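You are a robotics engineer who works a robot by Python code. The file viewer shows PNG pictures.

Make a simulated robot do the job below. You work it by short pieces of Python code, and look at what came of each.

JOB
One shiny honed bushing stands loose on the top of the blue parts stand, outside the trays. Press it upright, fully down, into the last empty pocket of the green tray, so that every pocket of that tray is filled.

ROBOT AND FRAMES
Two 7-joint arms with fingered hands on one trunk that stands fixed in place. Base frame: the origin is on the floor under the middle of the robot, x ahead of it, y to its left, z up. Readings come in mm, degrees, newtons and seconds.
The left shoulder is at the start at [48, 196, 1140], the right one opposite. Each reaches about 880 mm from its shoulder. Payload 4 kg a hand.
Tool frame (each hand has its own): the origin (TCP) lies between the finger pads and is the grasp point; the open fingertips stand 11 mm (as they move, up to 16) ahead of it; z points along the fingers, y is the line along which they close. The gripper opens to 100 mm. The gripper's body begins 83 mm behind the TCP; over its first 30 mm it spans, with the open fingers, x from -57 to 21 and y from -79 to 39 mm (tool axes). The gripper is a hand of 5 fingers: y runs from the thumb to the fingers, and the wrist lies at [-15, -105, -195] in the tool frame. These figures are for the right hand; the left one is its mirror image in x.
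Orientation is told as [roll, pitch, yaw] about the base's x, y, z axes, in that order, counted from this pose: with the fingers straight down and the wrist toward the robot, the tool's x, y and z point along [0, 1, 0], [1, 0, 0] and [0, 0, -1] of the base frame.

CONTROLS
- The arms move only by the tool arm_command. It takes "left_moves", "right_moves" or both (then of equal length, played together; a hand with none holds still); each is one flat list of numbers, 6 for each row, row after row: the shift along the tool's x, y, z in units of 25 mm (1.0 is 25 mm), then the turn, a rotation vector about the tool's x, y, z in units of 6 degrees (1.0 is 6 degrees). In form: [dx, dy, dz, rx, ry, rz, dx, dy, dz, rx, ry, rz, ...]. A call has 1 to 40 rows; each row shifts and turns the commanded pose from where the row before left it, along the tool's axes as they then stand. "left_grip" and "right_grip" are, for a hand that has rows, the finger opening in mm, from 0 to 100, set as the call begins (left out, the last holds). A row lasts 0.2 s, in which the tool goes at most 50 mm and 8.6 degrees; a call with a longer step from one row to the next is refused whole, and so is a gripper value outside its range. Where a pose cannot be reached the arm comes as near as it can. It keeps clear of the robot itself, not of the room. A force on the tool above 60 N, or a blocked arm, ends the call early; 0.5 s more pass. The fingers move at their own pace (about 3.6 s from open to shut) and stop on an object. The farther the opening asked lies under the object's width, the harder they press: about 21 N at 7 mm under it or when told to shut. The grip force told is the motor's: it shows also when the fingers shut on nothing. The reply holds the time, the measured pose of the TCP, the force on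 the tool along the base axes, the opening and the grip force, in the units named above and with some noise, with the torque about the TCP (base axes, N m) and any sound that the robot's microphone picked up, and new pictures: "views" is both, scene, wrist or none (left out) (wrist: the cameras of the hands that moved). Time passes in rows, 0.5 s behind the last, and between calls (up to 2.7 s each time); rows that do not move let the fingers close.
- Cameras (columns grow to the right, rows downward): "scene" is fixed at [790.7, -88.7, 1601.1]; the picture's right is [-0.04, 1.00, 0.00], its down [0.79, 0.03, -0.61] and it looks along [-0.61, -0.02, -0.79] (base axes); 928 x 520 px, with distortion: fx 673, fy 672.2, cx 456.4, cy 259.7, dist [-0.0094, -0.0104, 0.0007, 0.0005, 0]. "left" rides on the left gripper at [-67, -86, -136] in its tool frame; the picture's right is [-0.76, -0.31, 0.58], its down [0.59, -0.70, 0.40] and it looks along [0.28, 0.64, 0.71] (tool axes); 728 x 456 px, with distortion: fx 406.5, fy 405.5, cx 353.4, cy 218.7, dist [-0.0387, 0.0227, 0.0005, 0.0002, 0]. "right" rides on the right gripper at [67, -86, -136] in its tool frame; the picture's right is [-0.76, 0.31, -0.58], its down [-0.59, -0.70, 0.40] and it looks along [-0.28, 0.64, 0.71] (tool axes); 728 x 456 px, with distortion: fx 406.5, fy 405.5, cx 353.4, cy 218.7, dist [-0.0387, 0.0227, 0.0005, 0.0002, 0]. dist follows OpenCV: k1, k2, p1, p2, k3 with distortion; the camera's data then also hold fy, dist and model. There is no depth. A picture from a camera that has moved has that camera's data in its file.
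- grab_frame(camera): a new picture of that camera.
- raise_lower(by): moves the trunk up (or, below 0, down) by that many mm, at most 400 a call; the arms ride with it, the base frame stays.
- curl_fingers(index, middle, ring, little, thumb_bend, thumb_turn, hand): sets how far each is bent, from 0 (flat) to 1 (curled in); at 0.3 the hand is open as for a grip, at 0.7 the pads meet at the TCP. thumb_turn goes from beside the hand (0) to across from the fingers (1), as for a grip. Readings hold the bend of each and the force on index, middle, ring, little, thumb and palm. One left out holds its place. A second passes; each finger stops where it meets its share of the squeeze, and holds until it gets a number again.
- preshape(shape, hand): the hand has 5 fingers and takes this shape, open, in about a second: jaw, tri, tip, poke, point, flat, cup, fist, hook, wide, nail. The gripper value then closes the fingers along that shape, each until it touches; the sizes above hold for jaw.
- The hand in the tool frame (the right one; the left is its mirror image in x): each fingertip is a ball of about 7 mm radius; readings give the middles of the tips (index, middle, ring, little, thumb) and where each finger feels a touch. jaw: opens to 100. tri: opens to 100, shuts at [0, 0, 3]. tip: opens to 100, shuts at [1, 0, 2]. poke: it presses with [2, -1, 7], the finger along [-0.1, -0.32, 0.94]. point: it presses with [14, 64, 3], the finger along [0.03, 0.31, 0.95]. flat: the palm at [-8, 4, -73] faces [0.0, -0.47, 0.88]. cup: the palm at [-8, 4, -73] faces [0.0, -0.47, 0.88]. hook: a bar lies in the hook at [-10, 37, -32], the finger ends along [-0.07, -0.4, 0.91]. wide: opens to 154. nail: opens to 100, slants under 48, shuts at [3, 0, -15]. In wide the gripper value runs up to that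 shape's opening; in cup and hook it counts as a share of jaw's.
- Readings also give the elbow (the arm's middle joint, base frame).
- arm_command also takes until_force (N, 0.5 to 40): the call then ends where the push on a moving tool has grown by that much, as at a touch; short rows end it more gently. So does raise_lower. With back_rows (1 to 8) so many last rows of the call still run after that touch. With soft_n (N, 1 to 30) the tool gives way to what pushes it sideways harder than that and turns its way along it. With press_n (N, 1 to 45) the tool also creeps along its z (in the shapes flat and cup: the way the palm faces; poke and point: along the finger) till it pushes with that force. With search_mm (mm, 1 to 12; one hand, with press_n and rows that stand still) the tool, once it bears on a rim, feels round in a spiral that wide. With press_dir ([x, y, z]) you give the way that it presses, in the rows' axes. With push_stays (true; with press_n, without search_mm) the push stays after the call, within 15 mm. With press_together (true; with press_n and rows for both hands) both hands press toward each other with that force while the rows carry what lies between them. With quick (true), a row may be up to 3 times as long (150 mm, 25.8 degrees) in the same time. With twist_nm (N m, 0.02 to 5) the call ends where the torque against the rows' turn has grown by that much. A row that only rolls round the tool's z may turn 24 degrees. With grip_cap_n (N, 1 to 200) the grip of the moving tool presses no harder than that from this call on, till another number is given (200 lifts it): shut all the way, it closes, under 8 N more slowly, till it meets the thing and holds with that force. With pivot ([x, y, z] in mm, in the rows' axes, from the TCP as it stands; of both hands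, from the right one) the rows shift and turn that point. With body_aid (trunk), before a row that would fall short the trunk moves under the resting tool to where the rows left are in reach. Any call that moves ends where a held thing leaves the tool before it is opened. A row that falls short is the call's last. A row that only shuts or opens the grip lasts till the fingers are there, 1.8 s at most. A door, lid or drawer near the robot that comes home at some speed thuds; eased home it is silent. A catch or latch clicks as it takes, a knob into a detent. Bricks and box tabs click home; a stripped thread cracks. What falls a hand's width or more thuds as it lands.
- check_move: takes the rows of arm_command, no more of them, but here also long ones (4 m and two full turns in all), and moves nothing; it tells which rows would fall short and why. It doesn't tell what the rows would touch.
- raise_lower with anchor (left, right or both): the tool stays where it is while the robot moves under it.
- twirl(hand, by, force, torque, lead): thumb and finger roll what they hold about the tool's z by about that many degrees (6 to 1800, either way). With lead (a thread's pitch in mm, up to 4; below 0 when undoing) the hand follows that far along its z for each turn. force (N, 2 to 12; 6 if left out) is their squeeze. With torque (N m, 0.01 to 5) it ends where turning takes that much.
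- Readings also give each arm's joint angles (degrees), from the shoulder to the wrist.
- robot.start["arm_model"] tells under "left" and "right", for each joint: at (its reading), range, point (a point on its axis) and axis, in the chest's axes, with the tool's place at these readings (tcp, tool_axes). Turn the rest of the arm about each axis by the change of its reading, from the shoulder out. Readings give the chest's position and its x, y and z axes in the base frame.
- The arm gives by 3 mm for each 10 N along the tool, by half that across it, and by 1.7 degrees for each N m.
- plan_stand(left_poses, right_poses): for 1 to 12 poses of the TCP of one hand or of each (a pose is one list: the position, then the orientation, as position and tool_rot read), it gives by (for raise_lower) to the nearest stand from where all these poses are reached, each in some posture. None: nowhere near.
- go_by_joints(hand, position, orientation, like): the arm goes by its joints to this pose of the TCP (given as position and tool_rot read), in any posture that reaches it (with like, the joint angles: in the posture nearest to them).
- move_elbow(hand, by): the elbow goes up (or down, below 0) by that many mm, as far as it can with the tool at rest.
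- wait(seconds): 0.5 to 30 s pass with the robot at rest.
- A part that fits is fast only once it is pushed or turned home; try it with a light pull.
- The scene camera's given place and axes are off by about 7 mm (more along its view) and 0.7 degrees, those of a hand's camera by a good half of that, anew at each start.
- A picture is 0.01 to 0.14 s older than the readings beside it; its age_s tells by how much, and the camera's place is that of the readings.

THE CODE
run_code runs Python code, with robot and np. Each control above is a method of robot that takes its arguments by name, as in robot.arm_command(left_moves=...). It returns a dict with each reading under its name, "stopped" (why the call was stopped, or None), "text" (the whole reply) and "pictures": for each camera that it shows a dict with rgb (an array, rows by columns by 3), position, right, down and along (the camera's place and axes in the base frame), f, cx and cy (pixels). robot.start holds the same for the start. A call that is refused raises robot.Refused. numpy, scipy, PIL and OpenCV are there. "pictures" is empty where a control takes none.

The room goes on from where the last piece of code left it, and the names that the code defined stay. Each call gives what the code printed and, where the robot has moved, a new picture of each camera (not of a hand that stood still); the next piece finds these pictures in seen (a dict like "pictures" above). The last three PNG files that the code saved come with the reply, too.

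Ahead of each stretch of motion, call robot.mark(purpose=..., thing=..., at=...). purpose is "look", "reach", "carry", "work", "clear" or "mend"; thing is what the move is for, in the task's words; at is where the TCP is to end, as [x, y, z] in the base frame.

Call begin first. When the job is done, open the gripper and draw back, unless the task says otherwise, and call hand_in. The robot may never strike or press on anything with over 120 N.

Request:
begin()

```text
The code runs in /workdir/runs/start0.
t: 0.0
left_position: [510.9, 106.2, 1057.1]
left_tool_rot: [0.0, 0.0, 0.0]
left_ft_force: [-0.4, -0.5, -0.4]
left_ft_torque: [-0.02, 0.0, 0.01]
left_opening: 99.5
left_grip_force: 0.0
left_shape: jaw
left_bend: [0.3, 0.3, 0.3, 0.3, 0.3, 0.98]
left_finger forces: [0.0, 0.0, 0.0, 0.1, 0.1, 0.0]
left_fingertips: [[-6.4, 55.2, 0.4], [11.5, 56.9, 3.4], [28.0, 58.2, 0.3], [42.7, 54.4, -20.5], [-0.2, -58.4, 2.8]]
left_joint angles: [75.1, 32.5, -43.9, 120.4, 50.8, -115.2, 59.0]
left_elbow: [340.3, 363.1, 1057.4]
right_position: [548.0, -298.2, 1056.3]
right_tool_rot: [0.1, 0.0, 0.0]
right_ft_force: [-0.7, -0.6, 0.2]
right_ft_torque: [0.03, -0.04, -0.03]
right_opening: 100.0
right_grip_force: 0.0
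right_shape: jaw
right_bend: [0.3, 0.3, 0.3, 0.3, 0.3, 0.98]
right_finger forces: [0.0, 0.1, 0.0, 0.0, 0.1, 0.0]
right_fingertips: [[5.2, 55.0, -0.4], [-11.1, 57.1, 4.6], [-27.6, 56.9, -0.3], [-42.2, 53.9, -21.4], [-0.4, -57.8, 2.6]]
right_joint angles: [65.3, 54.6, -29.2, 110.5, 59.0, -99.3, 33.9]
right_elbow: [246.2, -467.8, 1055.9]
trunk travel left (down, up): [-338.0, 408.0]
chest position: [28.3, 0.5, 1141.7]
chest axes: [[0.9955, -0.0002, -0.0943], [0.0002, 1.0, 0.0001], [0.0943, -0.0001, 0.9955]]
at 0 s; pictures: scene, right, left
```

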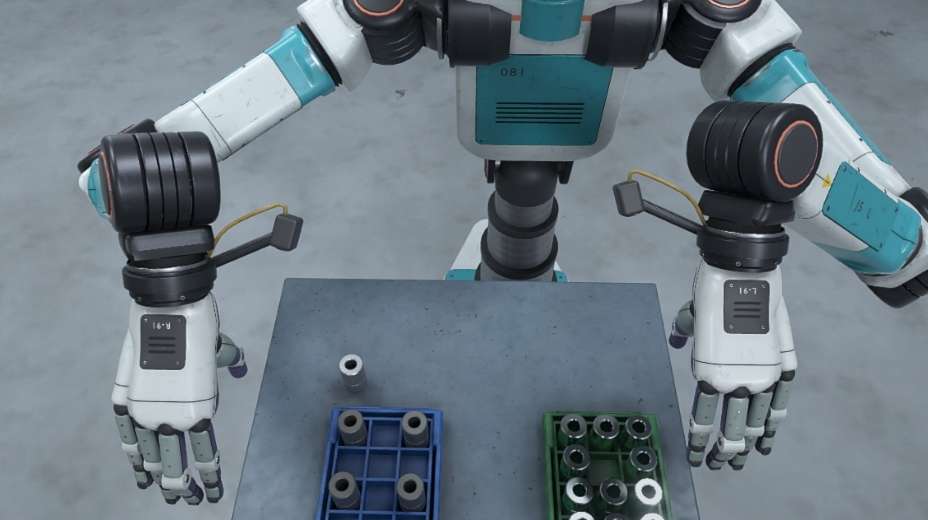

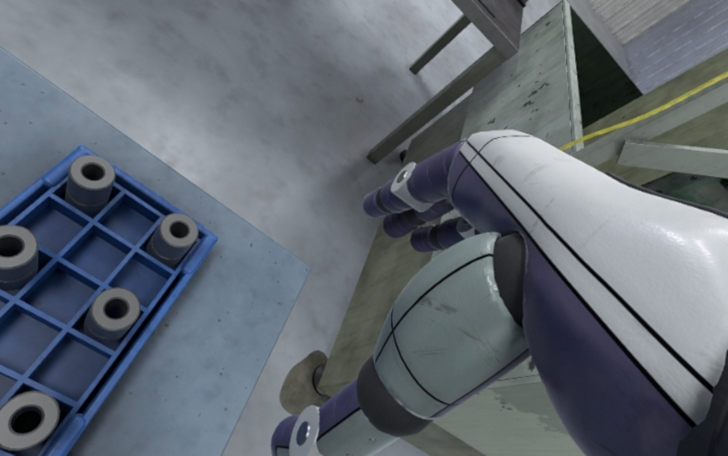

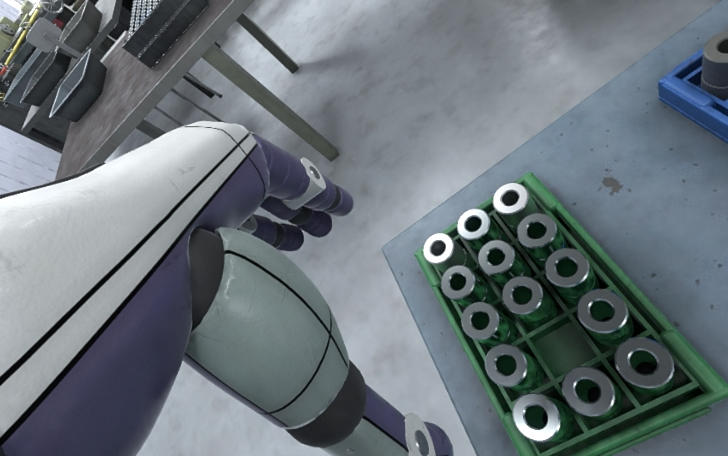

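```python
import cv2, numpy as np
from PIL import Image
S=robot.start
print(S.keys())
for k,p in S['pictures'].items():
    print(k,{a:(b if a!='rgb' else b.shape) for a,b in p.items()})
print(S['arm_model'])
def crop(p,x0,y0,x1,y1,s,name):
    im=Image.fromarray(p['rgb']).crop((x0,y0,x1,y1)).resize(((x1-x0)*s,(y1-y0)*s),Image.BICUBIC); im.save(name)
P0=S['pictures']
crop(P0['scene'],300,330,460,520,6,'a.png')
crop(P0['scene'],520,390,700,520,6,'b.png')
crop(P0['left'],400,160,728,456,4,'c.png')
```

```text
dict_keys(['stopped', 'text', 't', 'left_position', 'left_tool_rot', 'left_ft_force', 'left_ft_torque', 'left_opening', 'left_grip_force', 'left_shape', 'left_bend', 'left_finger forces', 'left_fingertips', 'left_joint angles', 'left_elbow', 'right_position', 'right_tool_rot', 'right_ft_force', 'right_ft_torque', 'right_opening', 'right_grip_force', 'right_shape', 'right_bend', 'right_finger forces', 'right_fingertips', 'right_joint angles', 'right_elbow', 'trunk travel left (down, up)', 'chest position', 'chest axes', 'pictures', 'arm_model'])
scene {'position': array([ 790.7,  -88.7, 1601.1]), 'right': array([-0.0356,  0.9994,  0.    ]), 'down': array([ 0.7942,  0.0283, -0.607 ]), 'along': array([-0.6066, -0.0216, -0.7947]), 'f': 673.0, 'cx': 456.4, 'cy': 259.7, 'fy': 672.2, 'dist': array([-0.0094, -0.0104,  0.0007,  0.0005,  0.    ]), 'model': 'radial', 'age_s': 0.119, 'rgb': (520, 928, 3)}
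right {'position': array([ 462.2, -232.6, 1193.2]), 'right': array([ 0.3072, -0.7575,  0.576 ]), 'down': array([-0.7036, -0.5883, -0.3985]), 'along': array([ 0.6407, -0.2829, -0.7138]), 'f': 406.5, 'cx': 353.4, 'cy': 218.7, 'fy': 405.5, 'dist': array([-0.0387,  0.0227,  0.0005,  0.0002,  0.    ]), 'model': 'radial', 'age_s': 0.021, 'rgb': (456, 728, 3)}
left {'position': array([ 423.9,   40.6, 1193.9]), 'right': array([-0.3083, -0.7565, -0.5767]), 'down': array([-0.7037,  0.5892, -0.397 ]), 'along': array([ 0.6401,  0.2835, -0.7141]), 'f': 406.5, 'cx': 353.4, 'cy': 218.7, 'fy': 405.5, 'dist': array([-0.0387,  0.0227,  0.0005,  0.0002,  0.    ]), 'model': 'radial', 'age_s': 0.016, 'rgb': (456, 728, 3)}
{'left': {'at': [75.13, 32.54, -43.9, 120.4, 50.75, -115.17, 59.05], 'range': [[-66.0, 170.0], [-23.0, 147.0], [-147.0, 147.0], [2.0, 144.0], [-164.0, 164.0], [-115.0, 115.0], [-172.0, 172.0]], 'point': [[19.5, 125.3, 0.3], [19.5, 196.3, 0.3], [103.4, 251.6, -22.0], [315.7, 363.1, -55.6], [351.4, 289.5, 11.6], [363.8, 122.2, 146.8], [400.9, 122.3, 106.2]], 'axis': [[0.0, -1.0, 0.0001], [0.2562, 0.0001, 0.9666], [-0.8149, -0.5378, 0.216], [0.197, -0.6075, -0.7695], [-0.0577, 0.7763, -0.6277], [-0.6333, -0.5145, -0.5781], [-0.6739, -0.0005, 0.7388]], 'slides': [False, False, False, False, False, False, False], 'tcp': [486.8, 107.3, -37.4], 'tool_axes': [[-0.0005, 1.0, 0.0002], [0.9956, 0.0005, 0.0936], [0.0936, 0.0003, -0.9956]]}, 'right': {'at': [65.32, 54.65, -29.25, 110.51, 58.99, -99.3, 33.88], 'range': [[-66.0, 170.0], [-23.0, 147.0], [-147.0, 147.0], [2.0, 144.0], [-164.0, 164.0], [-115.0, 115.0], [-172.0, 172.0]], 'point': [[19.5, -125.1, 0.3], [19.5, -196.1, 0.3], [73.6, -280.1, -24.6], [222.0, -467.4, -63.5], [295.0, -431.9, 4.4], [401.9, -313.3, 149.0], [439.0, -313.3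, 108.4]], 'axis': [[0.0, -1.0, 0.0001], [-0.4172, 0.0, -0.9088], [0.5259, -0.8156, -0.2414], [-0.4429, -0.5048, 0.741], [0.496, 0.5505, 0.6715], [0.412, -0.8299, 0.3762], [0.6742, -0.0001, -0.7385]], 'slides': [False, False, False, False, False, False, False], 'tcp': [524.9, -298.3, -35.2], 'tool_axes': [[-0.0004, 1.0, -0.0004], [0.9956, 0.0004, 0.094], [0.094, -0.0004, -0.9956]]}}
at 0 s; pictures: a.png, b.png, c.png
```

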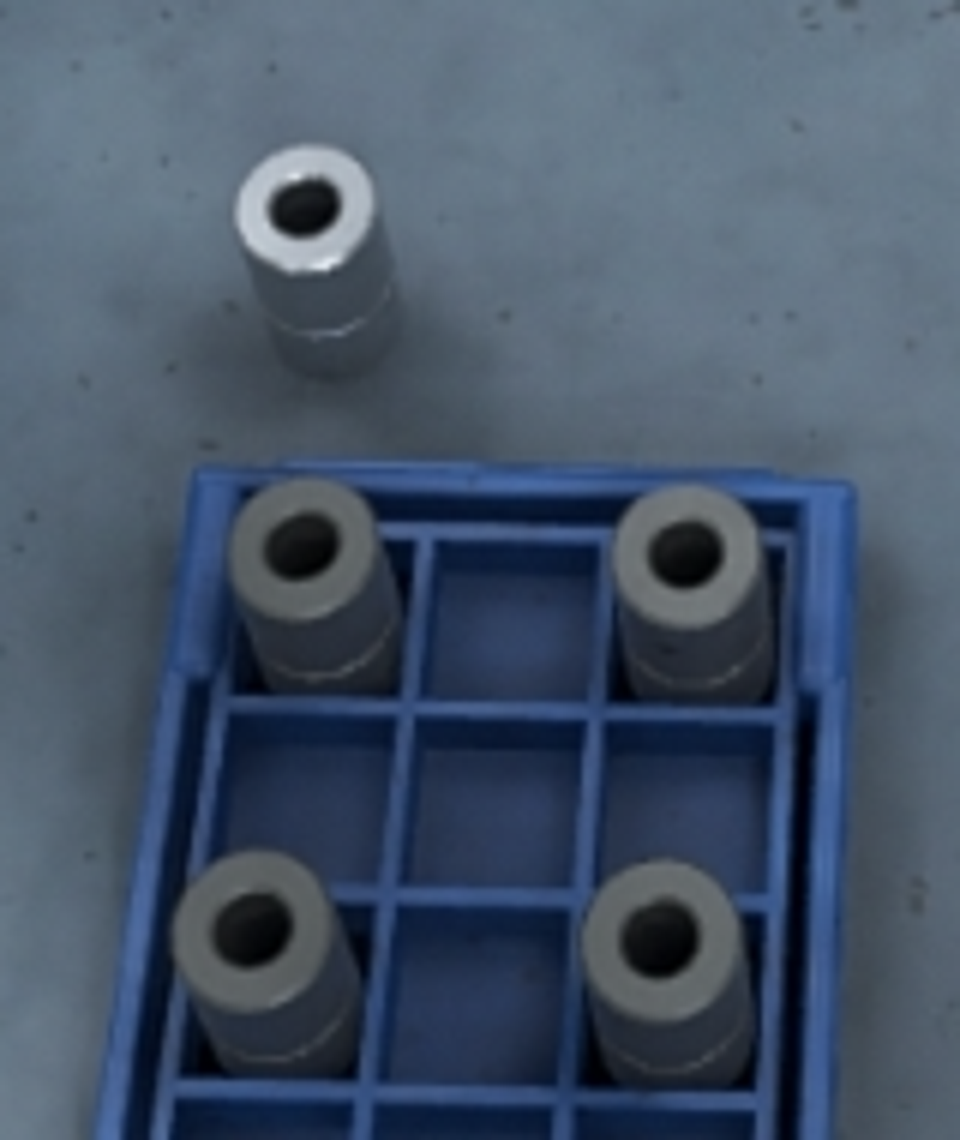

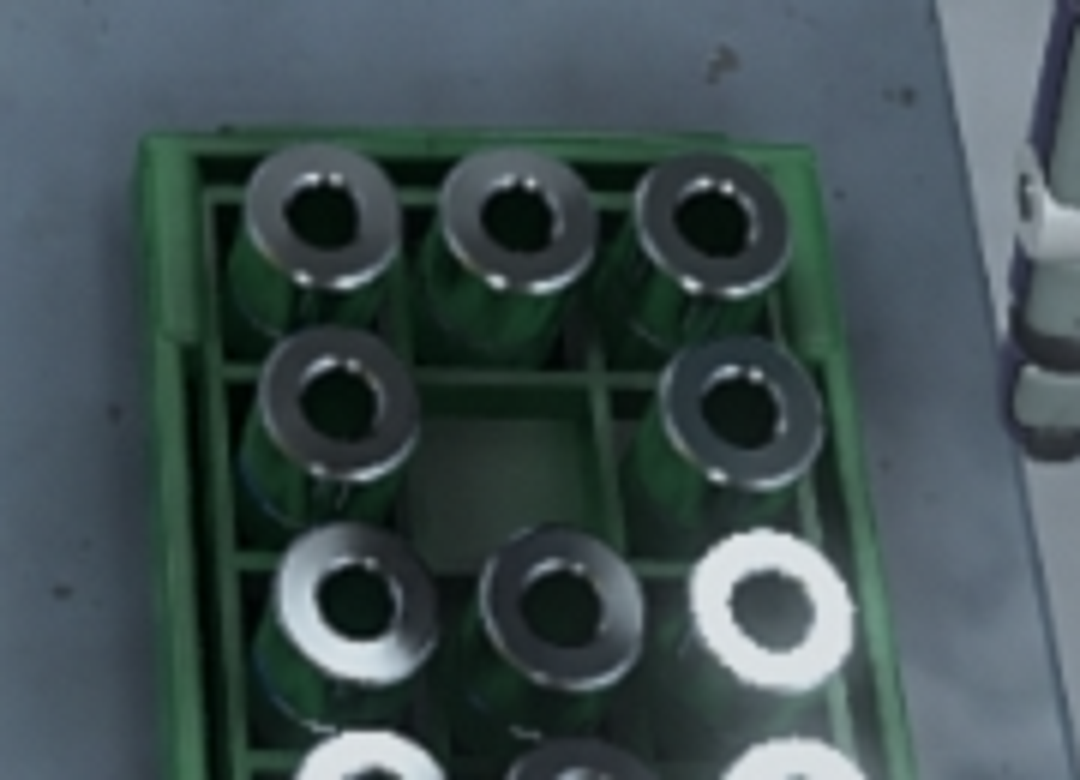

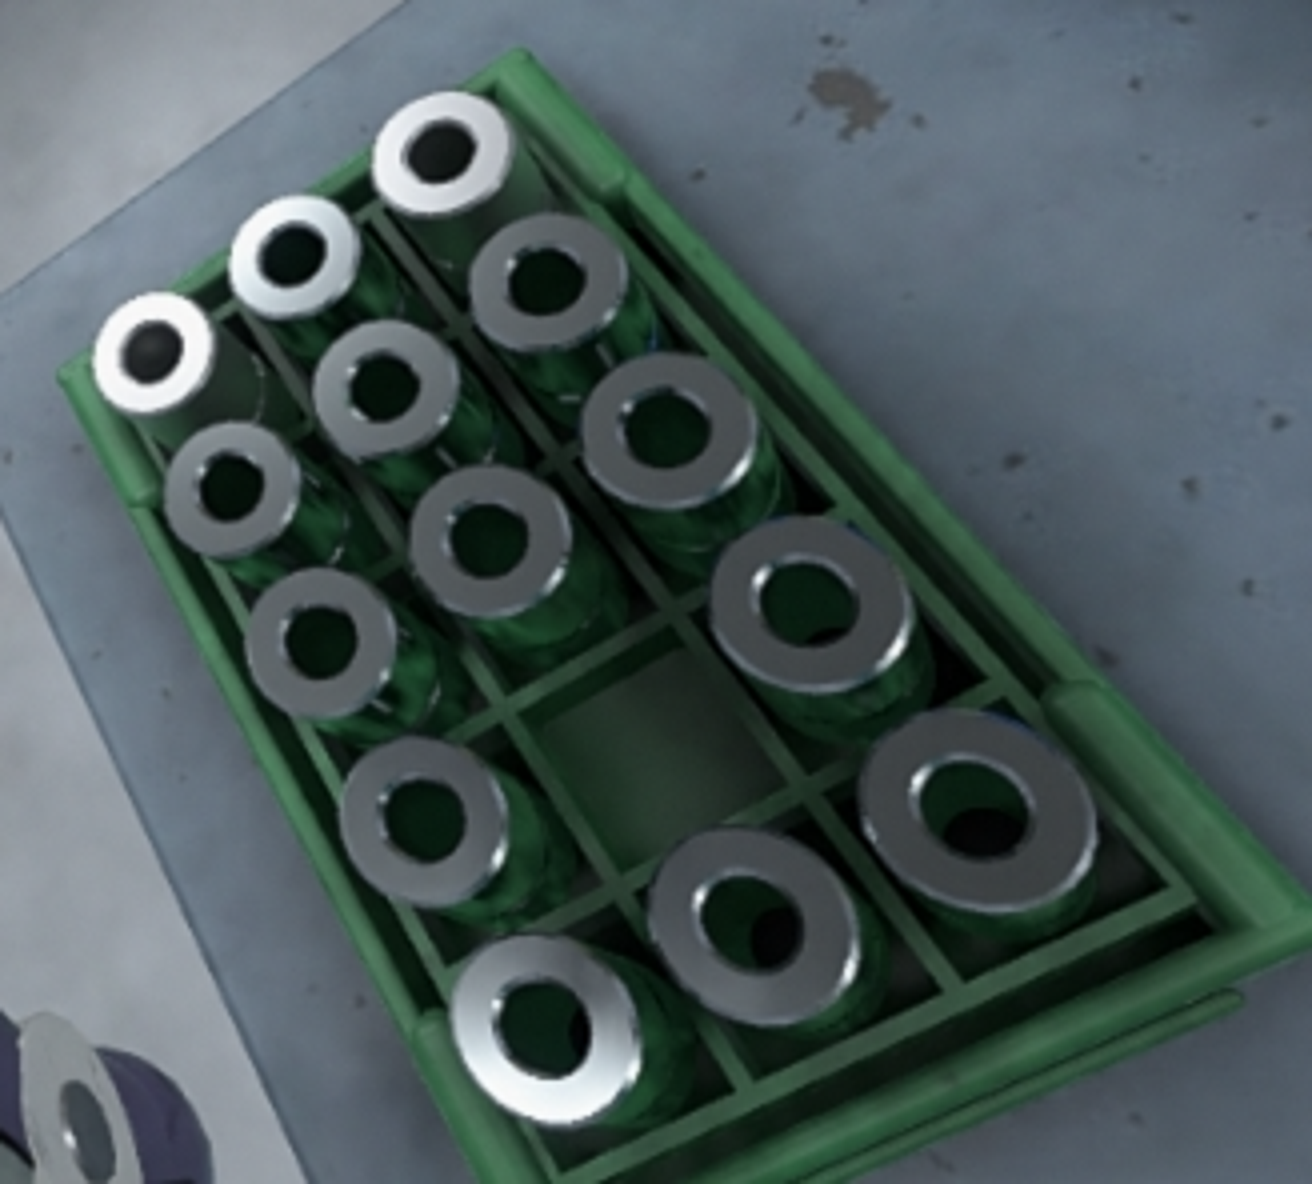

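```python
def K(p): return np.array([[p['f'],0,p['cx']],[0,p['fy'],p['cy']],[0,0,1.]])
def Rc(p):
    R=np.array([p['right'],p['down'],p['along']],float).T
    u,s,vt=np.linalg.svd(R); return u@vt
def ray(p,u,v):
    n=cv2.undistortPoints(np.array([[[u,v]]],float),K(p),np.array(p['dist'],float))[0,0]
    d=Rc(p)@np.array([n[0],n[1],1]); return np.array(p['position'],float),d/np.linalg.norm(d)
def proj(p,X):
    X=np.atleast_2d(np.array(X,float)); Xc=(X-p['position'])@Rc(p)
    return cv2.projectPoints(Xc,np.zeros(3),np.zeros(3),K(p),np.array(p['dist'],float))[0][:,0]
def tri(*rs):
    A=np.zeros((3,3));b=np.zeros(3)
    for o,d in rs:
        M=np.eye(3)-np.outer(d,d);A+=M;b+=M@o
    X=np.linalg.solve(A,b)
    return X,[np.linalg.norm(np.cross(X-o,d)) for o,d in rs]
def onz(p,u,v,z):
    o,d=ray(p,u,v); return o+d*(z-o[2])/d[2]
np.set_printoptions(precision=2,suppress=True,linewidth=150)
sb=lambda x,y:(520+x/6-.5,390+y/6-.5)
sa=lambda x,y:(300+x/6-.5,330+y/6-.5)
lc=lambda x,y:(400+x/4-.5,160+y/4-.5)
pairs={'00':((322,215),(978,810)),'01':((518,219),(755,925)),'02':((713,223),(546,1028)),'10':((338,402),(812,604)),'12':((741,412),(424,821)),
'20':((356,602),(668,430)),'21':((562,607),(491,540)),'22':((771,610),(321,643)),
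'w_a':((598,379),(617,888)),'w_b':((620,569),(503,709))}
for k,(a,b) in pairs.items():
    print(k,*tri(ray(P0['scene'],*sb(*a)),ray(P0['left'],*lc(*b))))
crop(P0['right'],0,130,240,456,4,'a.png')
crop(P0['scene'],290,390,470,520,6,'b.png')
```

```text
00 [466.85  30.46 870.87] [np.float64(3.864331370920489), np.float64(3.864331370920462)]
01 [466.44  68.65 869.5 ] [np.float64(3.2523806707626615), np.float64(3.2523806707627494)]
02 [466.51 106.75 869.48] [np.float64(2.3724720041765903), np.float64(2.372472004176583)]
10 [504.69  30.35 872.85] [np.float64(4.0119828236907775), np.float64(4.011982823690808)]
12 [504.69 106.57 871.63] [np.float64(2.4327257722983746), np.float64(2.432725772298436)]
20 [542.6   30.62 874.7 ] [np.float64(3.97209450152499), np.float64(3.97209450152501)]
21 [542.49  68.15 873.85] [np.float64(3.3972862248839006), np.float64(3.3972862248838895)]
22 [542.32 106.17 874.23] [np.float64(2.704338441992472), np.float64(2.704338441992438)]
w_a [485.84  87.95 838.88] [np.float64(2.953865494262773), np.float64(2.9538654942627125)]
w_b [523.76  87.53 840.65] [np.float64(3.0151982346005384), np.float64(3.01519823460057)]
at 0 s; pictures: a.png, b.png
```

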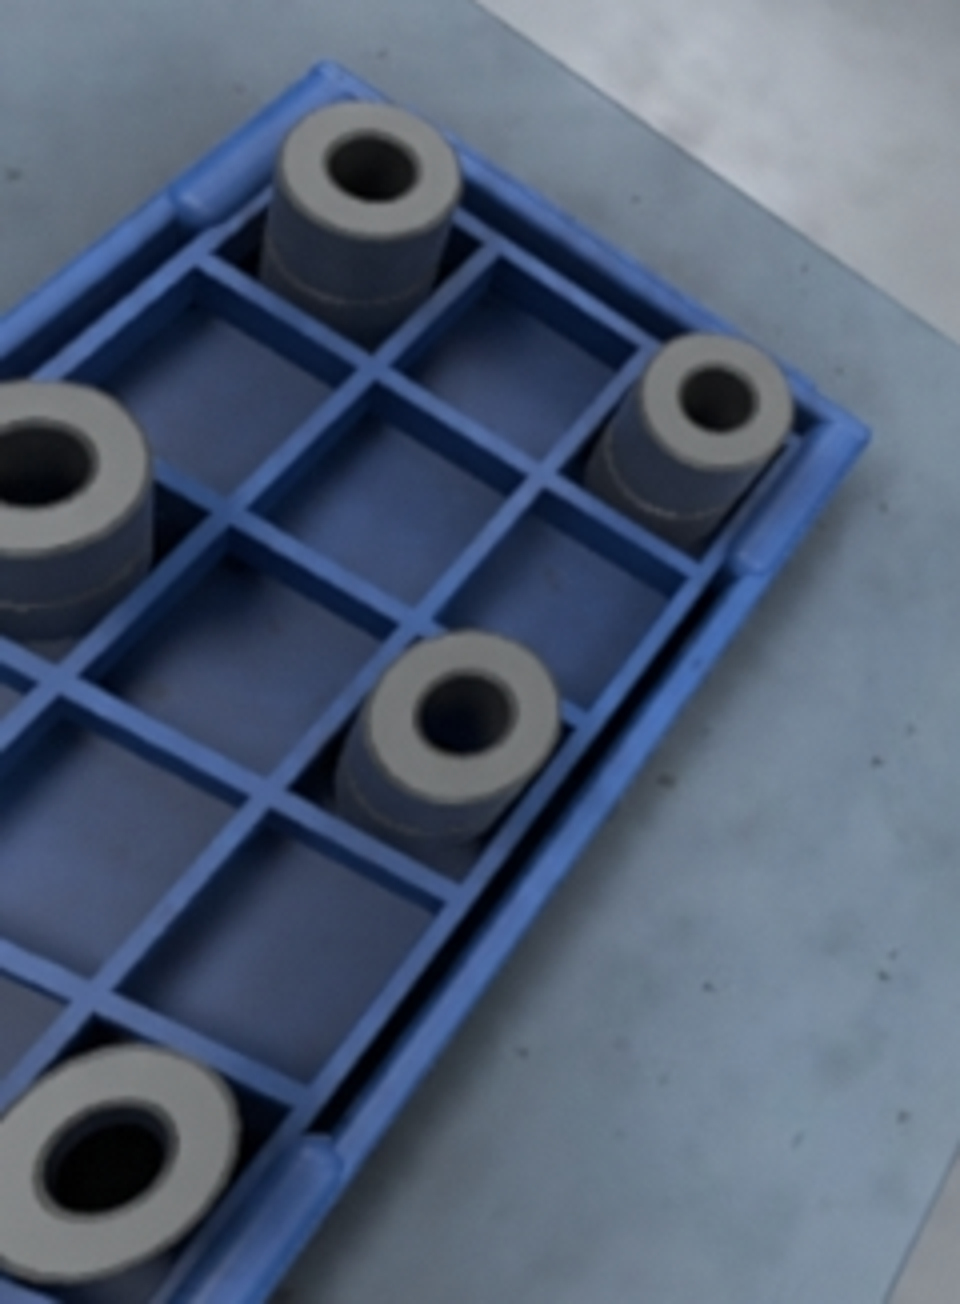

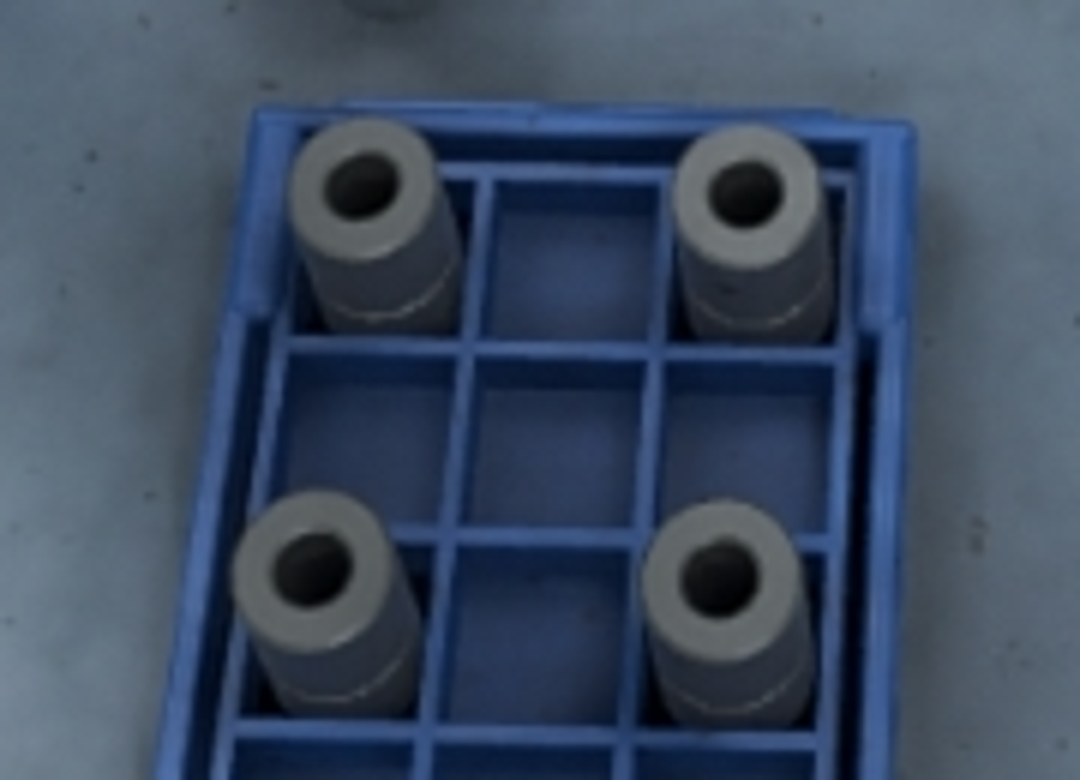

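```python
from scipy.optimize import least_squares
from scipy.spatial.transform import Rotation as Rot
rc=lambda x,y:(0+x/4-.5,130+y/4-.5)
sc=lambda x,y:(290+x/6-.5,390+y/6-.5)
# obs: (picture key, tray, row, col, level, uv)
PICS={'s0':('scene',P0['scene']),'l0':('left',P0['left']),'r0':('right',P0['right'])}
obs=[]
for (r,c),uv in {(0,0):(322,215),(0,1):(518,219),(0,2):(713,223),(1,0):(338,402),(1,2):(741,412),(2,0):(356,602),(2,1):(562,607),(2,2):(771,610)}.items(): obs.append(('s0','g',r,c,'t',sb(*uv)))
for (r,c),uv in {(.5,1.5):(598,379),(1.5,1.5):(620,569)}.items(): obs.append(('s0','g',r,c,'w',sb(*uv)))
for (r,c),uv in {(0,0):(977,809),(0,1):(754,924),(0,2):(546,1028),(1,0):(811,603),(1,2):(424,821),(2,0):(668,429),(2,1):(491,540),(2,2):(321,643),(3,0):(548,281),(3,1):(386,388),(3,2):(232,488),(4,0):(442,152),(4,1):(294,256),(4,2):(153,353)}.items(): obs.append(('l0','g',r,c,'t',lc(*uv)))
for (r,c),uv in {(.5,1.5):(617,888),(1.5,1.5):(503,709),(1.5,.5):(674,610),(.5,.5):(806,786)}.items(): obs.append(('l0','g',r,c,'w',lc(*uv)))
for (r,c),uv in {(0,0):(362,186),(0,2):(746,194),(2,0):(312,569),(2,2):(721,579)}.items(): obs.append(('s0','b',r,c,'t',sc(*uv)))
for (r,c),uv in {(.5,.5):(467,349),(.5,1.5):(656,353),(1.5,.5):(447,535),(1.5,1.5):(640,540),(2.5,.5):(426,732),(2.5,1.5):(625,738)}.items(): obs.append(('s0','b',r,c,'w',sc(*uv)))
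for (r,c),uv in {(0,0):(106,1161),(2,0):(464,714),(4,0):(717,399),(4,2):(371,167),(2,2):(37,463)}.items(): obs.append(('r0','b',r,c,'t',rc(*uv)))
for (r,c),uv in {(.5,.5):(92,999),(1.5,.5):(268,797),(2.5,.5):(415,622),(3.5,.5):(541,476),(3.5,1.5):(374,371),(2.5,1.5):(229,516),(1.5,1.5):(58,684)}.items(): obs.append(('r0','b',r,c,'w',rc(*uv)))
def corr(p,e):
    R=Rc(p); q=dict(p); q['position']=np.array(p['position'])+R@e[:3]
    R2=R@Rot.from_rotvec(np.radians(e[3:6])).as_matrix(); q['right'],q['down'],q['along']=R2.T; return q
CI={'scene':0,'left':6,'right':12}
def gp(x,t,r,c,l):
    o=x[18:21] if t=='g' else x[21:24]; a=np.radians(o[2]); d=np.array([(r-1)*x[24],(c-1)*x[25]])
    return np.array([o[0]+np.cos(a)*d[0]-np.sin(a)*d[1],o[1]+np.sin(a)*d[0]+np.cos(a)*d[1],x[26] if l=='t' else x[27]])
sig=np.array([4,4,7,.4,.4,.4]+[2.2,2.2,3.5,.25,.25,.25]*2)
def res(x):
    C={k:corr(p,x[CI[n]:CI[n]+6]) for k,(n,p) in PICS.items()}
    r=[(proj(C[k],gp(x,t,rr,c,l))[0]-uv)/.4 for k,t,rr,c,l,uv in obs]
    return np.concatenate(r+[x[:18]/sig])
x0=np.r_[np.zeros(18),505,68,0,505,-185,0,38,38,872,839]
s=least_squares(res,x0); X=s.x
sd=np.sqrt(np.diag(np.linalg.inv(s.jac.T@s.jac)))
print(X[:18].reshape(3,6),X[18:],sd[18:],np.sqrt(np.mean(s.fun[:-18]**2))*.4)
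Cs=corr(P0['scene'],X[:6]);Cl=corr(P0['left'],X[6:12]);Cr=corr(P0['right'],X[12:18])
for dz in (0,-3,-6):
    print('loose',onz(Cs,*sa(305,208),X[26]+dz), np.linalg.norm(onz(Cs,*sa(235,212),X[26]+dz)-onz(Cs,*sa(376,205),X[26]+dz)))
print('dia',np.linalg.norm(onz(Cl,*lc(708,598),X[26])-onz(Cl,*lc(915,610),X[26])),np.linalg.norm(onz(Cl,*lc(758,600),X[26])-onz(Cl,*lc(858,606),X[26])))
B=onz(Cs,*sa(305,208),X[26]-3)
for h in (30,35,40,45,50): print(h,(proj(Cs,B+[15,0,-h])[0]+.5-[300,330])*6)
for h in (6,9,12,15): print('floor',h,(proj(Cl,gp(X,'g',1.46,.54,'w')-[0,0,h])[0]+.5-[400,160])*4)
```

```text
[[ 0.21 -3.38  3.76  0.36 -0.07  0.59]
 [-2.35 -2.05  4.75 -0.25  0.22 -0.21]
 [-0.52  2.76 -0.89  0.25 -0.15  0.09]] [ 503.48   64.97    0.02  504.19 -186.9     0.11   36.33   36.35  888.17  855.69] [2.08 2.26 0.2  2.07 1.89 0.2  0.36 0.36 3.97 4.3 ] 0.29809243337825303
loose [ 396.07 -231.71  888.17] 28.053490311135732
loose [ 394.43 -232.32  885.17] 28.17169425168121
loose [ 392.79 -232.92  882.17] 28.28989819222662
dia 29.290696273033383 14.174095399828568
30 [315.32 345.  ]
35 [318.49 356.27]
40 [321.64 367.43]
45 [324.75 378.48]
50 [327.84 389.44]
floor 6 [678.46 629.24]
floor 9 [681.35 632.66]
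floor 12 [684.19 636.04]
floor 15 [686.99 639.37]
at 0 s; pictures: none, as the robot has not moved
```

```python
R0=np.array([[0,1,0],[1,0,0],[0,0,-1.]]).T
def toolR(rpy): return Rot.from_euler('xyz',rpy,degrees=True).as_matrix()@R0
def tips(r,h): return np.array(r[h+'_position'])+np.array(r[h+'_fingertips'])@toolR(r[h+'_tool_rot']).T
def over(p,box,s,name,balls=(),curves=(),gain=1.0):
    x0,y0,x1,y1=box
    im=np.array(Image.fromarray(p['rgb']).crop(box).resize(((x1-x0)*s,(y1-y0)*s),Image.BICUBIC))
    if gain!=1: im=(255*(im/255.)**(1/gain)).astype(np.uint8)
    T=lambda uv:((uv+.5-[x0,y0])*s-.5)
    for cam,c,r,col in balls:
        uv=T(proj(cam,c)[0]); rr=r*cam['f']/((np.array(c)-cam['position'])@cam['along'])*s
        cv2.circle(im,tuple(int(v*16) for v in uv),int(rr*16),col,1,cv2.LINE_AA,4)
    for cam,pts,col in curves:
        cv2.polylines(im,[(T(proj(cam,pts))*16).astype(np.int32)],False,col,1,cv2.LINE_AA,4)
    Image.fromarray(im).save(name)
def ring(c,r): 
    a=np.linspace(0,2*np.pi,60); return np.array(c)+r*np.c_[np.cos(a),np.sin(a),0*a]
over(P0['scene'],(650,290,810,490),6,'a.png',[(c,t,7,col) for t in tips(S,'left') for c,col in((P0['scene'],(255,0,0)),(Cs,(0,255,0)))],gain=1.4)
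over(P0['scene'],(100,320,270,520),6,'b.png',[(c,t,7,col) for t in tips(S,'right') for c,col in((P0['scene'],(255,0,0)),(Cs,(0,255,0)))],gain=1.4)
over(P0['left'],(250,140,490,456),4,'c.png',[(c,t,7,col) for t in tips(S,'left') for c,col in((P0['left'],(255,0,0)),(Cl,(0,255,0)))],gain=1.4)
def rows_from(poses):
    out=[]
    for (p0,Ra),(p1,Rb) in zip(poses[:-1],poses[1:]):
        out+=list(Ra.T@(np.array(p1)-np.array(p0))/25)+list(np.degrees(Rot.from_matrix(Ra.T@Rb).as_rotvec())/6)
    return [float(v) for v in out]
def line(p0,r0,p1,r1,n,ease=True):
    t=np.linspace(0,1,n+1); t=t*t*(3-2*t) if ease else t
    p0,p1,r0,r1=[np.array(v,float) for v in (p0,p1,r0,r1)]
    return [(p0+(p1-p0)*k,toolR(r0+(r1-r0)*k)) for k in t]
ps=line(S['left_position'],[0,0,0],[395,-232,950],[0,0,-45],14)+line([395,-232,950],[0,0,-45],[395,-232,865],[0,0,-45],3,False)[1:]+line([395,-232,865],[0,0,-45],[395,-232,950],[0,0,-45],3,False)[1:]+line([395,-232,950],[0,0,-45],[504,66,950],[0,0,-45],8,False)[1:]+line([504,66,950],[0,0,-45],[504,66,865],[0,0,-45],3,False)[1:]
print(robot.check_move(left_moves=rows_from(ps))['text'])
```

```text
every row is in reach
left fingertips at the last pose, as now bent (base frame): [[538.0, 24.0, 866.0], [551.0, 35.0, 862.0], [564.0, 46.0, 866.0], [571.0, 59.0, 887.0], [462.0, 108.0, 863.0]]
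at 0 s; pictures: scene, a.png, b.png, c.png
```

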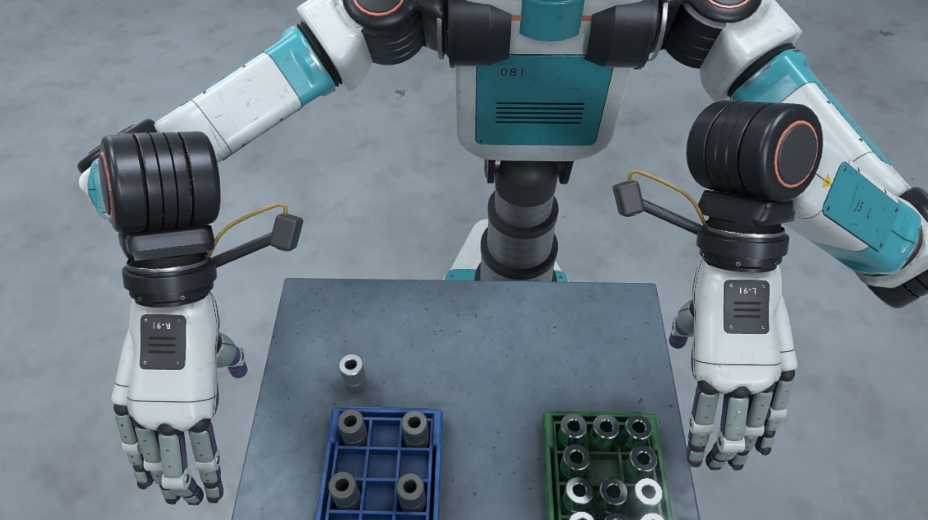

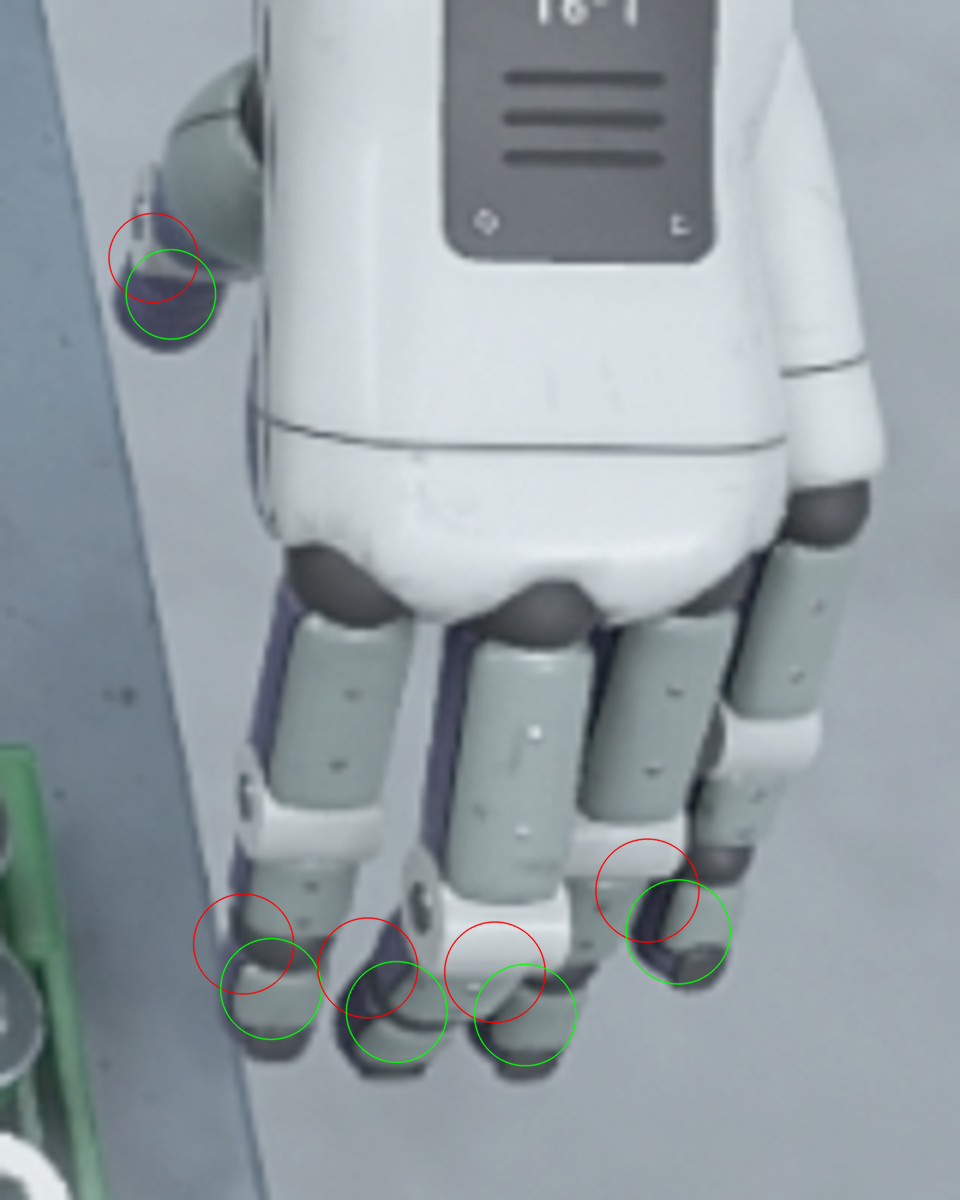

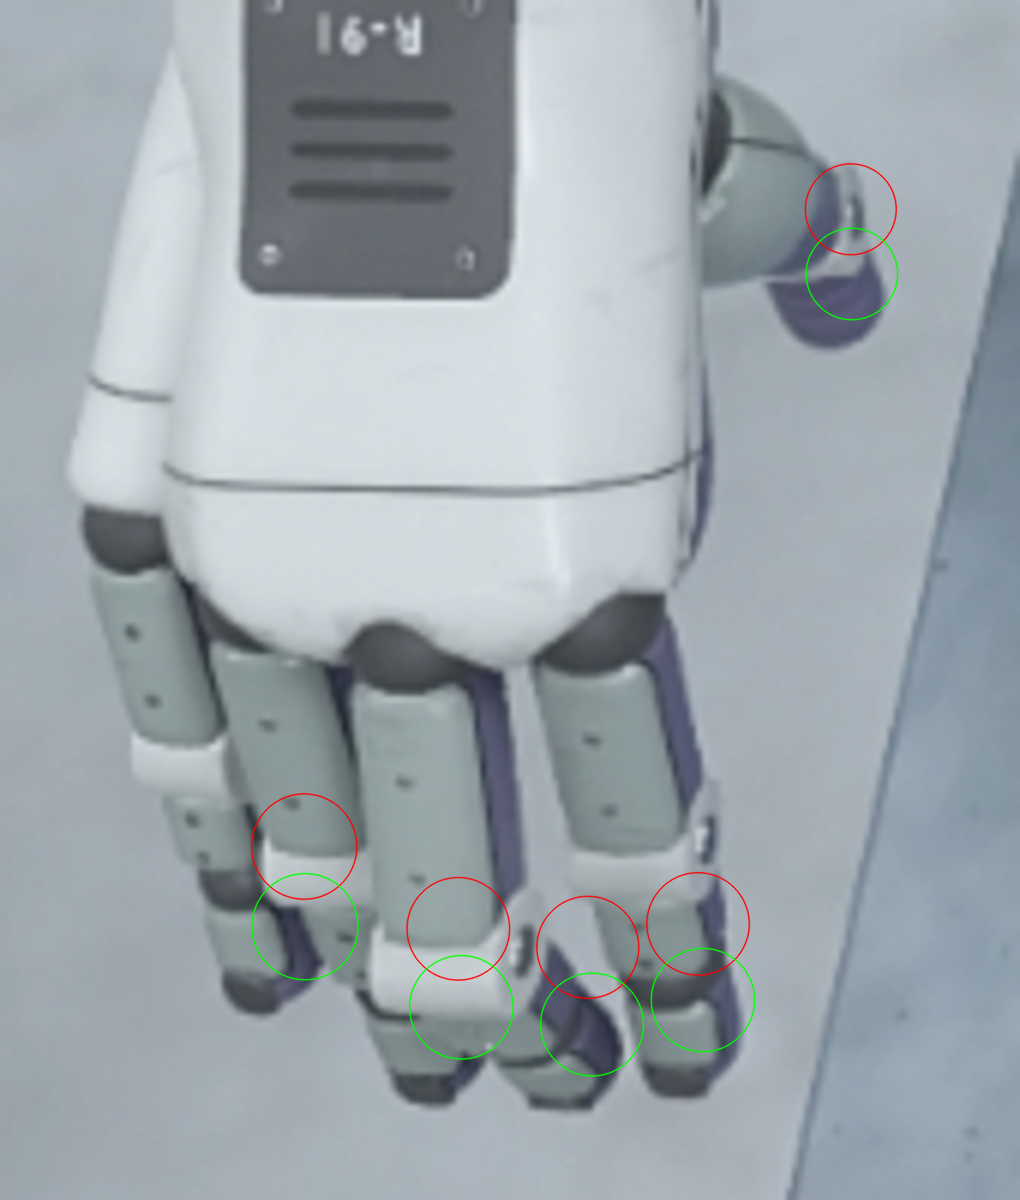

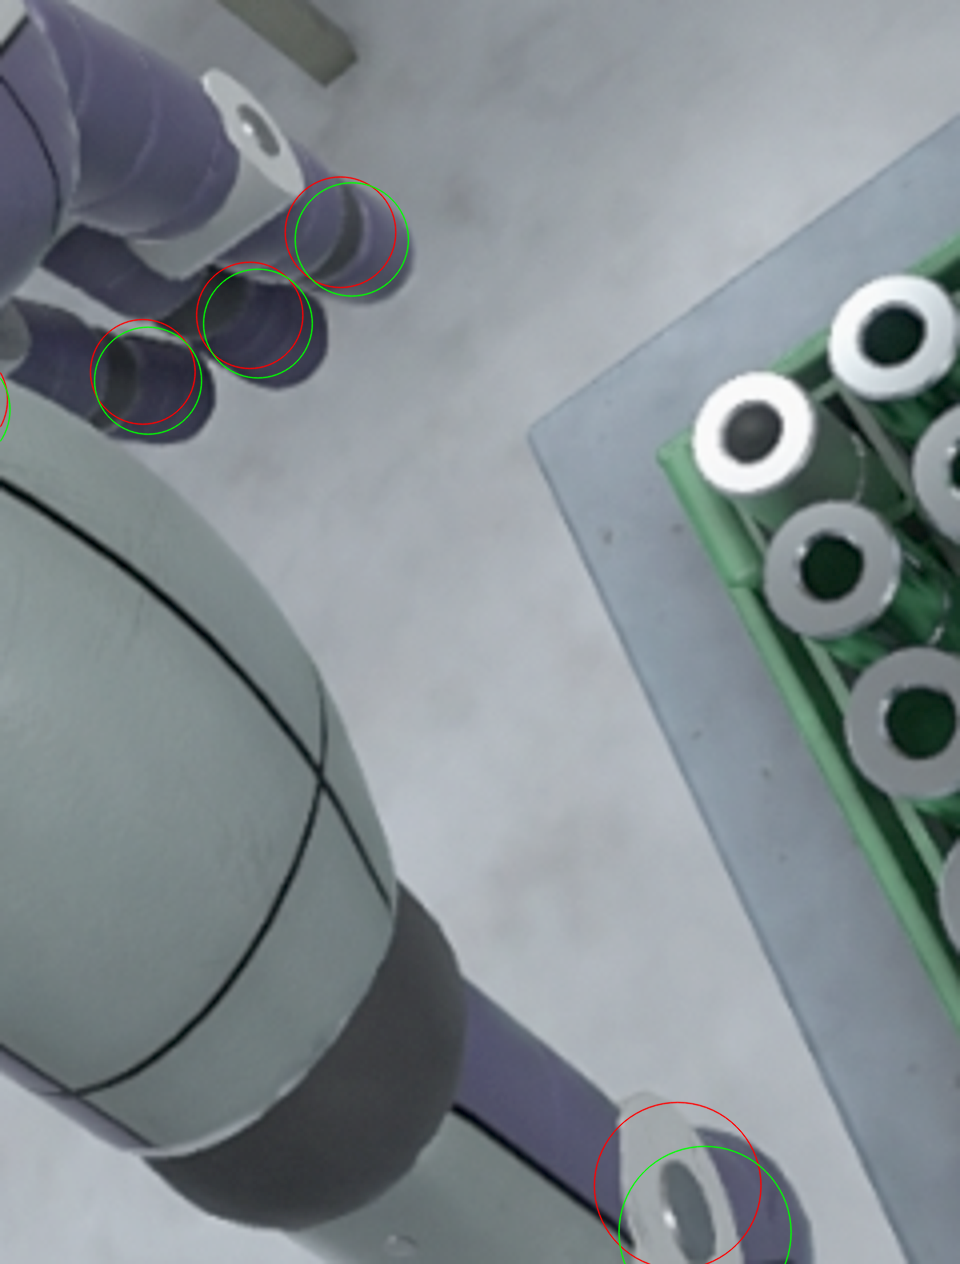

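```python
cc=lambda x0,y0,s:(lambda x,y:(x0+x/s-.5,y0+y/s-.5))
fobs=[]
for t,uv in zip(tips(S,'left'),[(272,1005),(388,1025),(522,1028),(680,940),(167,302)]): fobs.append(('s0',t,cc(650,290,6)(*uv),1.2))
for t,uv in zip(tips(S,'right'),[(686,1042),(565,1055),(432,1052),(266,962),(830,297)]): fobs.append(('s0',t,cc(100,320,6)(*uv),1.2))
for t,uv in zip(tips(S,'left')[:3],[(358,247),(273,334),(162,392)]): fobs.append(('l0',t,cc(250,140,4)(*uv),2.5))
def res2(x):
    C={k:corr(p,x[CI[n]:CI[n]+6]) for k,(n,p) in PICS.items()}
    return np.concatenate([(proj(C[k],t-[0,0,x[28]])[0]-uv)/sg for k,t,uv,sg in fobs]+[[x[28]/2],res(x)])
s=least_squares(res2,np.r_[X[:28],0]); X=s.x
sd=np.sqrt(np.diag(np.linalg.inv(s.jac.T@s.jac)))
print(X[:18].reshape(3,6),X[18:],sd[18:],s.fun[:26])
Cs=corr(P0['scene'],X[:6]);Cl=corr(P0['left'],X[6:12]);Cr=corr(P0['right'],X[12:18])
B=onz(Cs,*sa(305,208),X[26]-3);print(B)
robot.mark(purpose="reach",thing="loose shiny honed bushing",at=[float(B[0]),float(B[1]),float(B[2]-6)])
r=robot.preshape(shape='tip',hand='left');print(r['text'])
```

```text
[[ 1.6  -4.65  8.78  0.39  0.06  0.89]
 [-3.38 -2.5   4.16 -0.15  0.27 -0.05]
 [-2.48  1.72 -3.56  0.17 -0.14  0.28]] [ 503.05   65.04   -0.19  502.23 -184.16   -0.1    35.94   35.97  892.64  860.51    0.68] [0.7  0.59 0.16 0.77 0.54 0.16 0.13 0.13 1.82 1.96 1.4 ] [-0.43 -0.12  1.04  0.2   0.39  0.15 -0.2   0.68 -0.4   0.15 -1.14 -1.05  0.16  0.65  0.27 -1.23  1.23  0.18 -0.44  0.25  0.4   0.18 -0.46 -0.15
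 -0.3  -0.24]
[ 393.3  -228.47  889.64]
t: 0.9
left_position: [510.9, 106.3, 1057.1]
left_tool_rot: [0.0, 0.0, 0.0]
left_ft_force: [0.0, -0.2, -0.1]
left_ft_torque: [-0.01, -0.01, -0.01]
left_opening: 99.5
left_grip_force: 0.1
left_shape: tip
left_bend: [0.3, 0.89, 0.9, 0.91, 0.29, 0.98]
left_finger forces: [0.0, 0.0, 0.1, 0.1, 0.0, 0.1]
left_fingertips: [[-1.3, 54.3, -0.7], [9.5, -10.8, -29.0], [24.4, -14.8, -35.0], [35.2, -13.1, -40.9], [-0.2, -58.4, 2.8]]
left_joint angles: [75.1, 32.5, -43.9, 120.4, 50.7, -115.2, 59.1]
left_elbow: [340.3, 363.1, 1057.4]
right_position: [548.0, -298.2, 1056.3]
right_tool_rot: [0.1, 0.0, 0.0]
right_ft_force: [1.3, 0.5, 0.1]
right_ft_torque: [0.0, 0.02, 0.03]
right_opening: 100.0
right_grip_force: 0.0
right_shape: jaw
right_bend: [0.3, 0.3, 0.3, 0.3, 0.3, 0.98]
right_finger forces: [0.0, 0.0, 0.0, 0.0, 0.0, 0.0]
right_fingertips: [[5.2, 55.0, -0.4], [-11.1, 57.1, 4.6], [-27.6, 56.9, -0.3], [-42.2, 53.9, -21.4], [-0.4, -57.8, 2.6]]
right_joint angles: [65.3, 54.6, -29.2, 110.5, 59.0, -99.3, 33.9]
right_elbow: [246.2, -467.8, 1055.9]
trunk travel left (down, up): [-338.0, 408.0]
chest position: [28.2, 0.5, 1141.7]
chest axes: [[0.9955, -0.0002, -0.0943], [0.0002, 1.0, 0.0001], [0.0943, -0.0001, 0.9955]]
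at 1 s; pictures: scene
```

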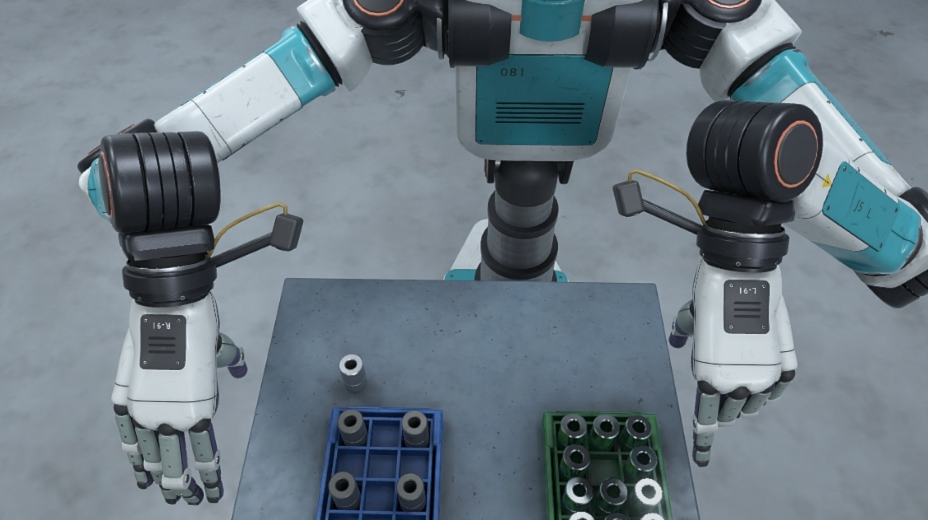

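```python
def brief(r,h='left'):
    print('stopped',r['stopped'],'t',r['t'])
    for l in r['text'].split('\n'):
        if not l.startswith(('right_','chest','trunk','t:')): print(l)
cmd=np.array([393.3,-228.5,935.]); yaw=-45
ps=line(r['left_position'],[0,0,0],cmd,[0,0,yaw],16)
r1=robot.arm_command(left_moves=rows_from(ps),left_grip=50,views='both');brief(r1)
print(r1['right_position'],r1['chest position'])
```

```text
stopped None t 4.7
left_position: [392.2, -227.4, 936.4]
left_tool_rot: [0.1, 0.1, -45.1]
left_ft_force: [-0.8, 0.0, -0.3]
left_ft_torque: [0.01, 0.0, 0.03]
left_opening: 53.5
left_grip_force: 0.1
left_shape: tip
left_bend: [0.49, 0.91, 0.93, 0.96, 0.49, 1.0]
left_finger forces: [0.0, 0.0, 0.0, 0.0, 0.0, 0.0]
left_fingertips: [[0.5, 32.3, 4.6], [8.6, -11.9, -31.7], [24.2, -17.7, -41.2], [35.0, -16.3, -49.2], [0.1, -32.9, 3.3]]
left_joint angles: [81.3, -0.5, -79.7, 107.7, 47.7, -84.6, 58.0]
left_elbow: [384.7, 163.9, 1063.0]
left joints allow a turn about the tool's z of: [130.0, -80.0]
[548.1, -298.4, 1056.2] [30.0, 1.2, 1142.4]
at 5 s; pictures: scene, left
```

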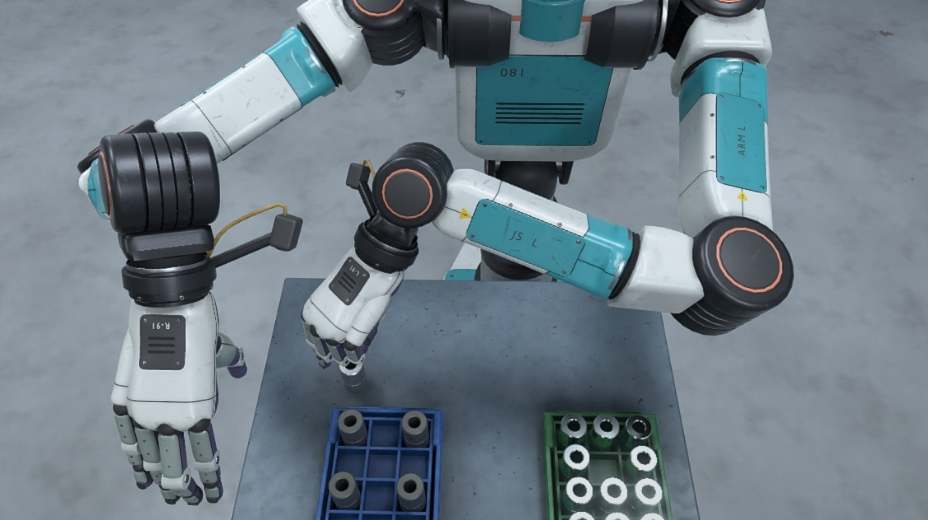

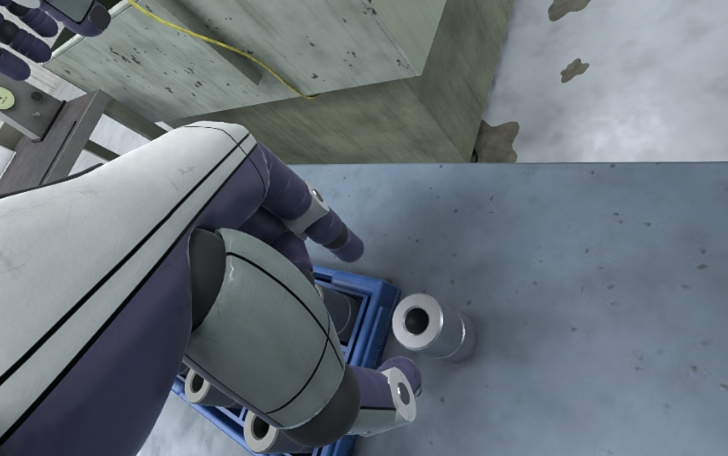

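```python
L1=seen['left'];S1=seen['scene']
print(L1['position'],r1['pictures']['left']['position'])
g=robot.grab_frame(camera='left'); print(g['text'])
c1=corr(L1,X[6:12])
over(L1,(320,220,500,440),5,'a.png',[(c1,t,7,(0,255,0)) for t in tips(r1,'left')[[0,4]]],[(c1,ring(B,14),(255,0,0)),(c1,ring(B-[0,0,45],14),(255,0,0))],gain=1.2)
crop(L1,380,280,490,375,10,'b.png')
over(S1,(290,290,410,410),8,'c.png',[(Cs,t,7,(0,255,0)) for t in tips(r1,'left')[[0,4]]],gain=1.3)
```

```text
[ 282.9 -211.9 1071.5] [ 282.9 -211.9 1071.5]
taken
at 5 s; pictures: a.png, b.png, c.png
```

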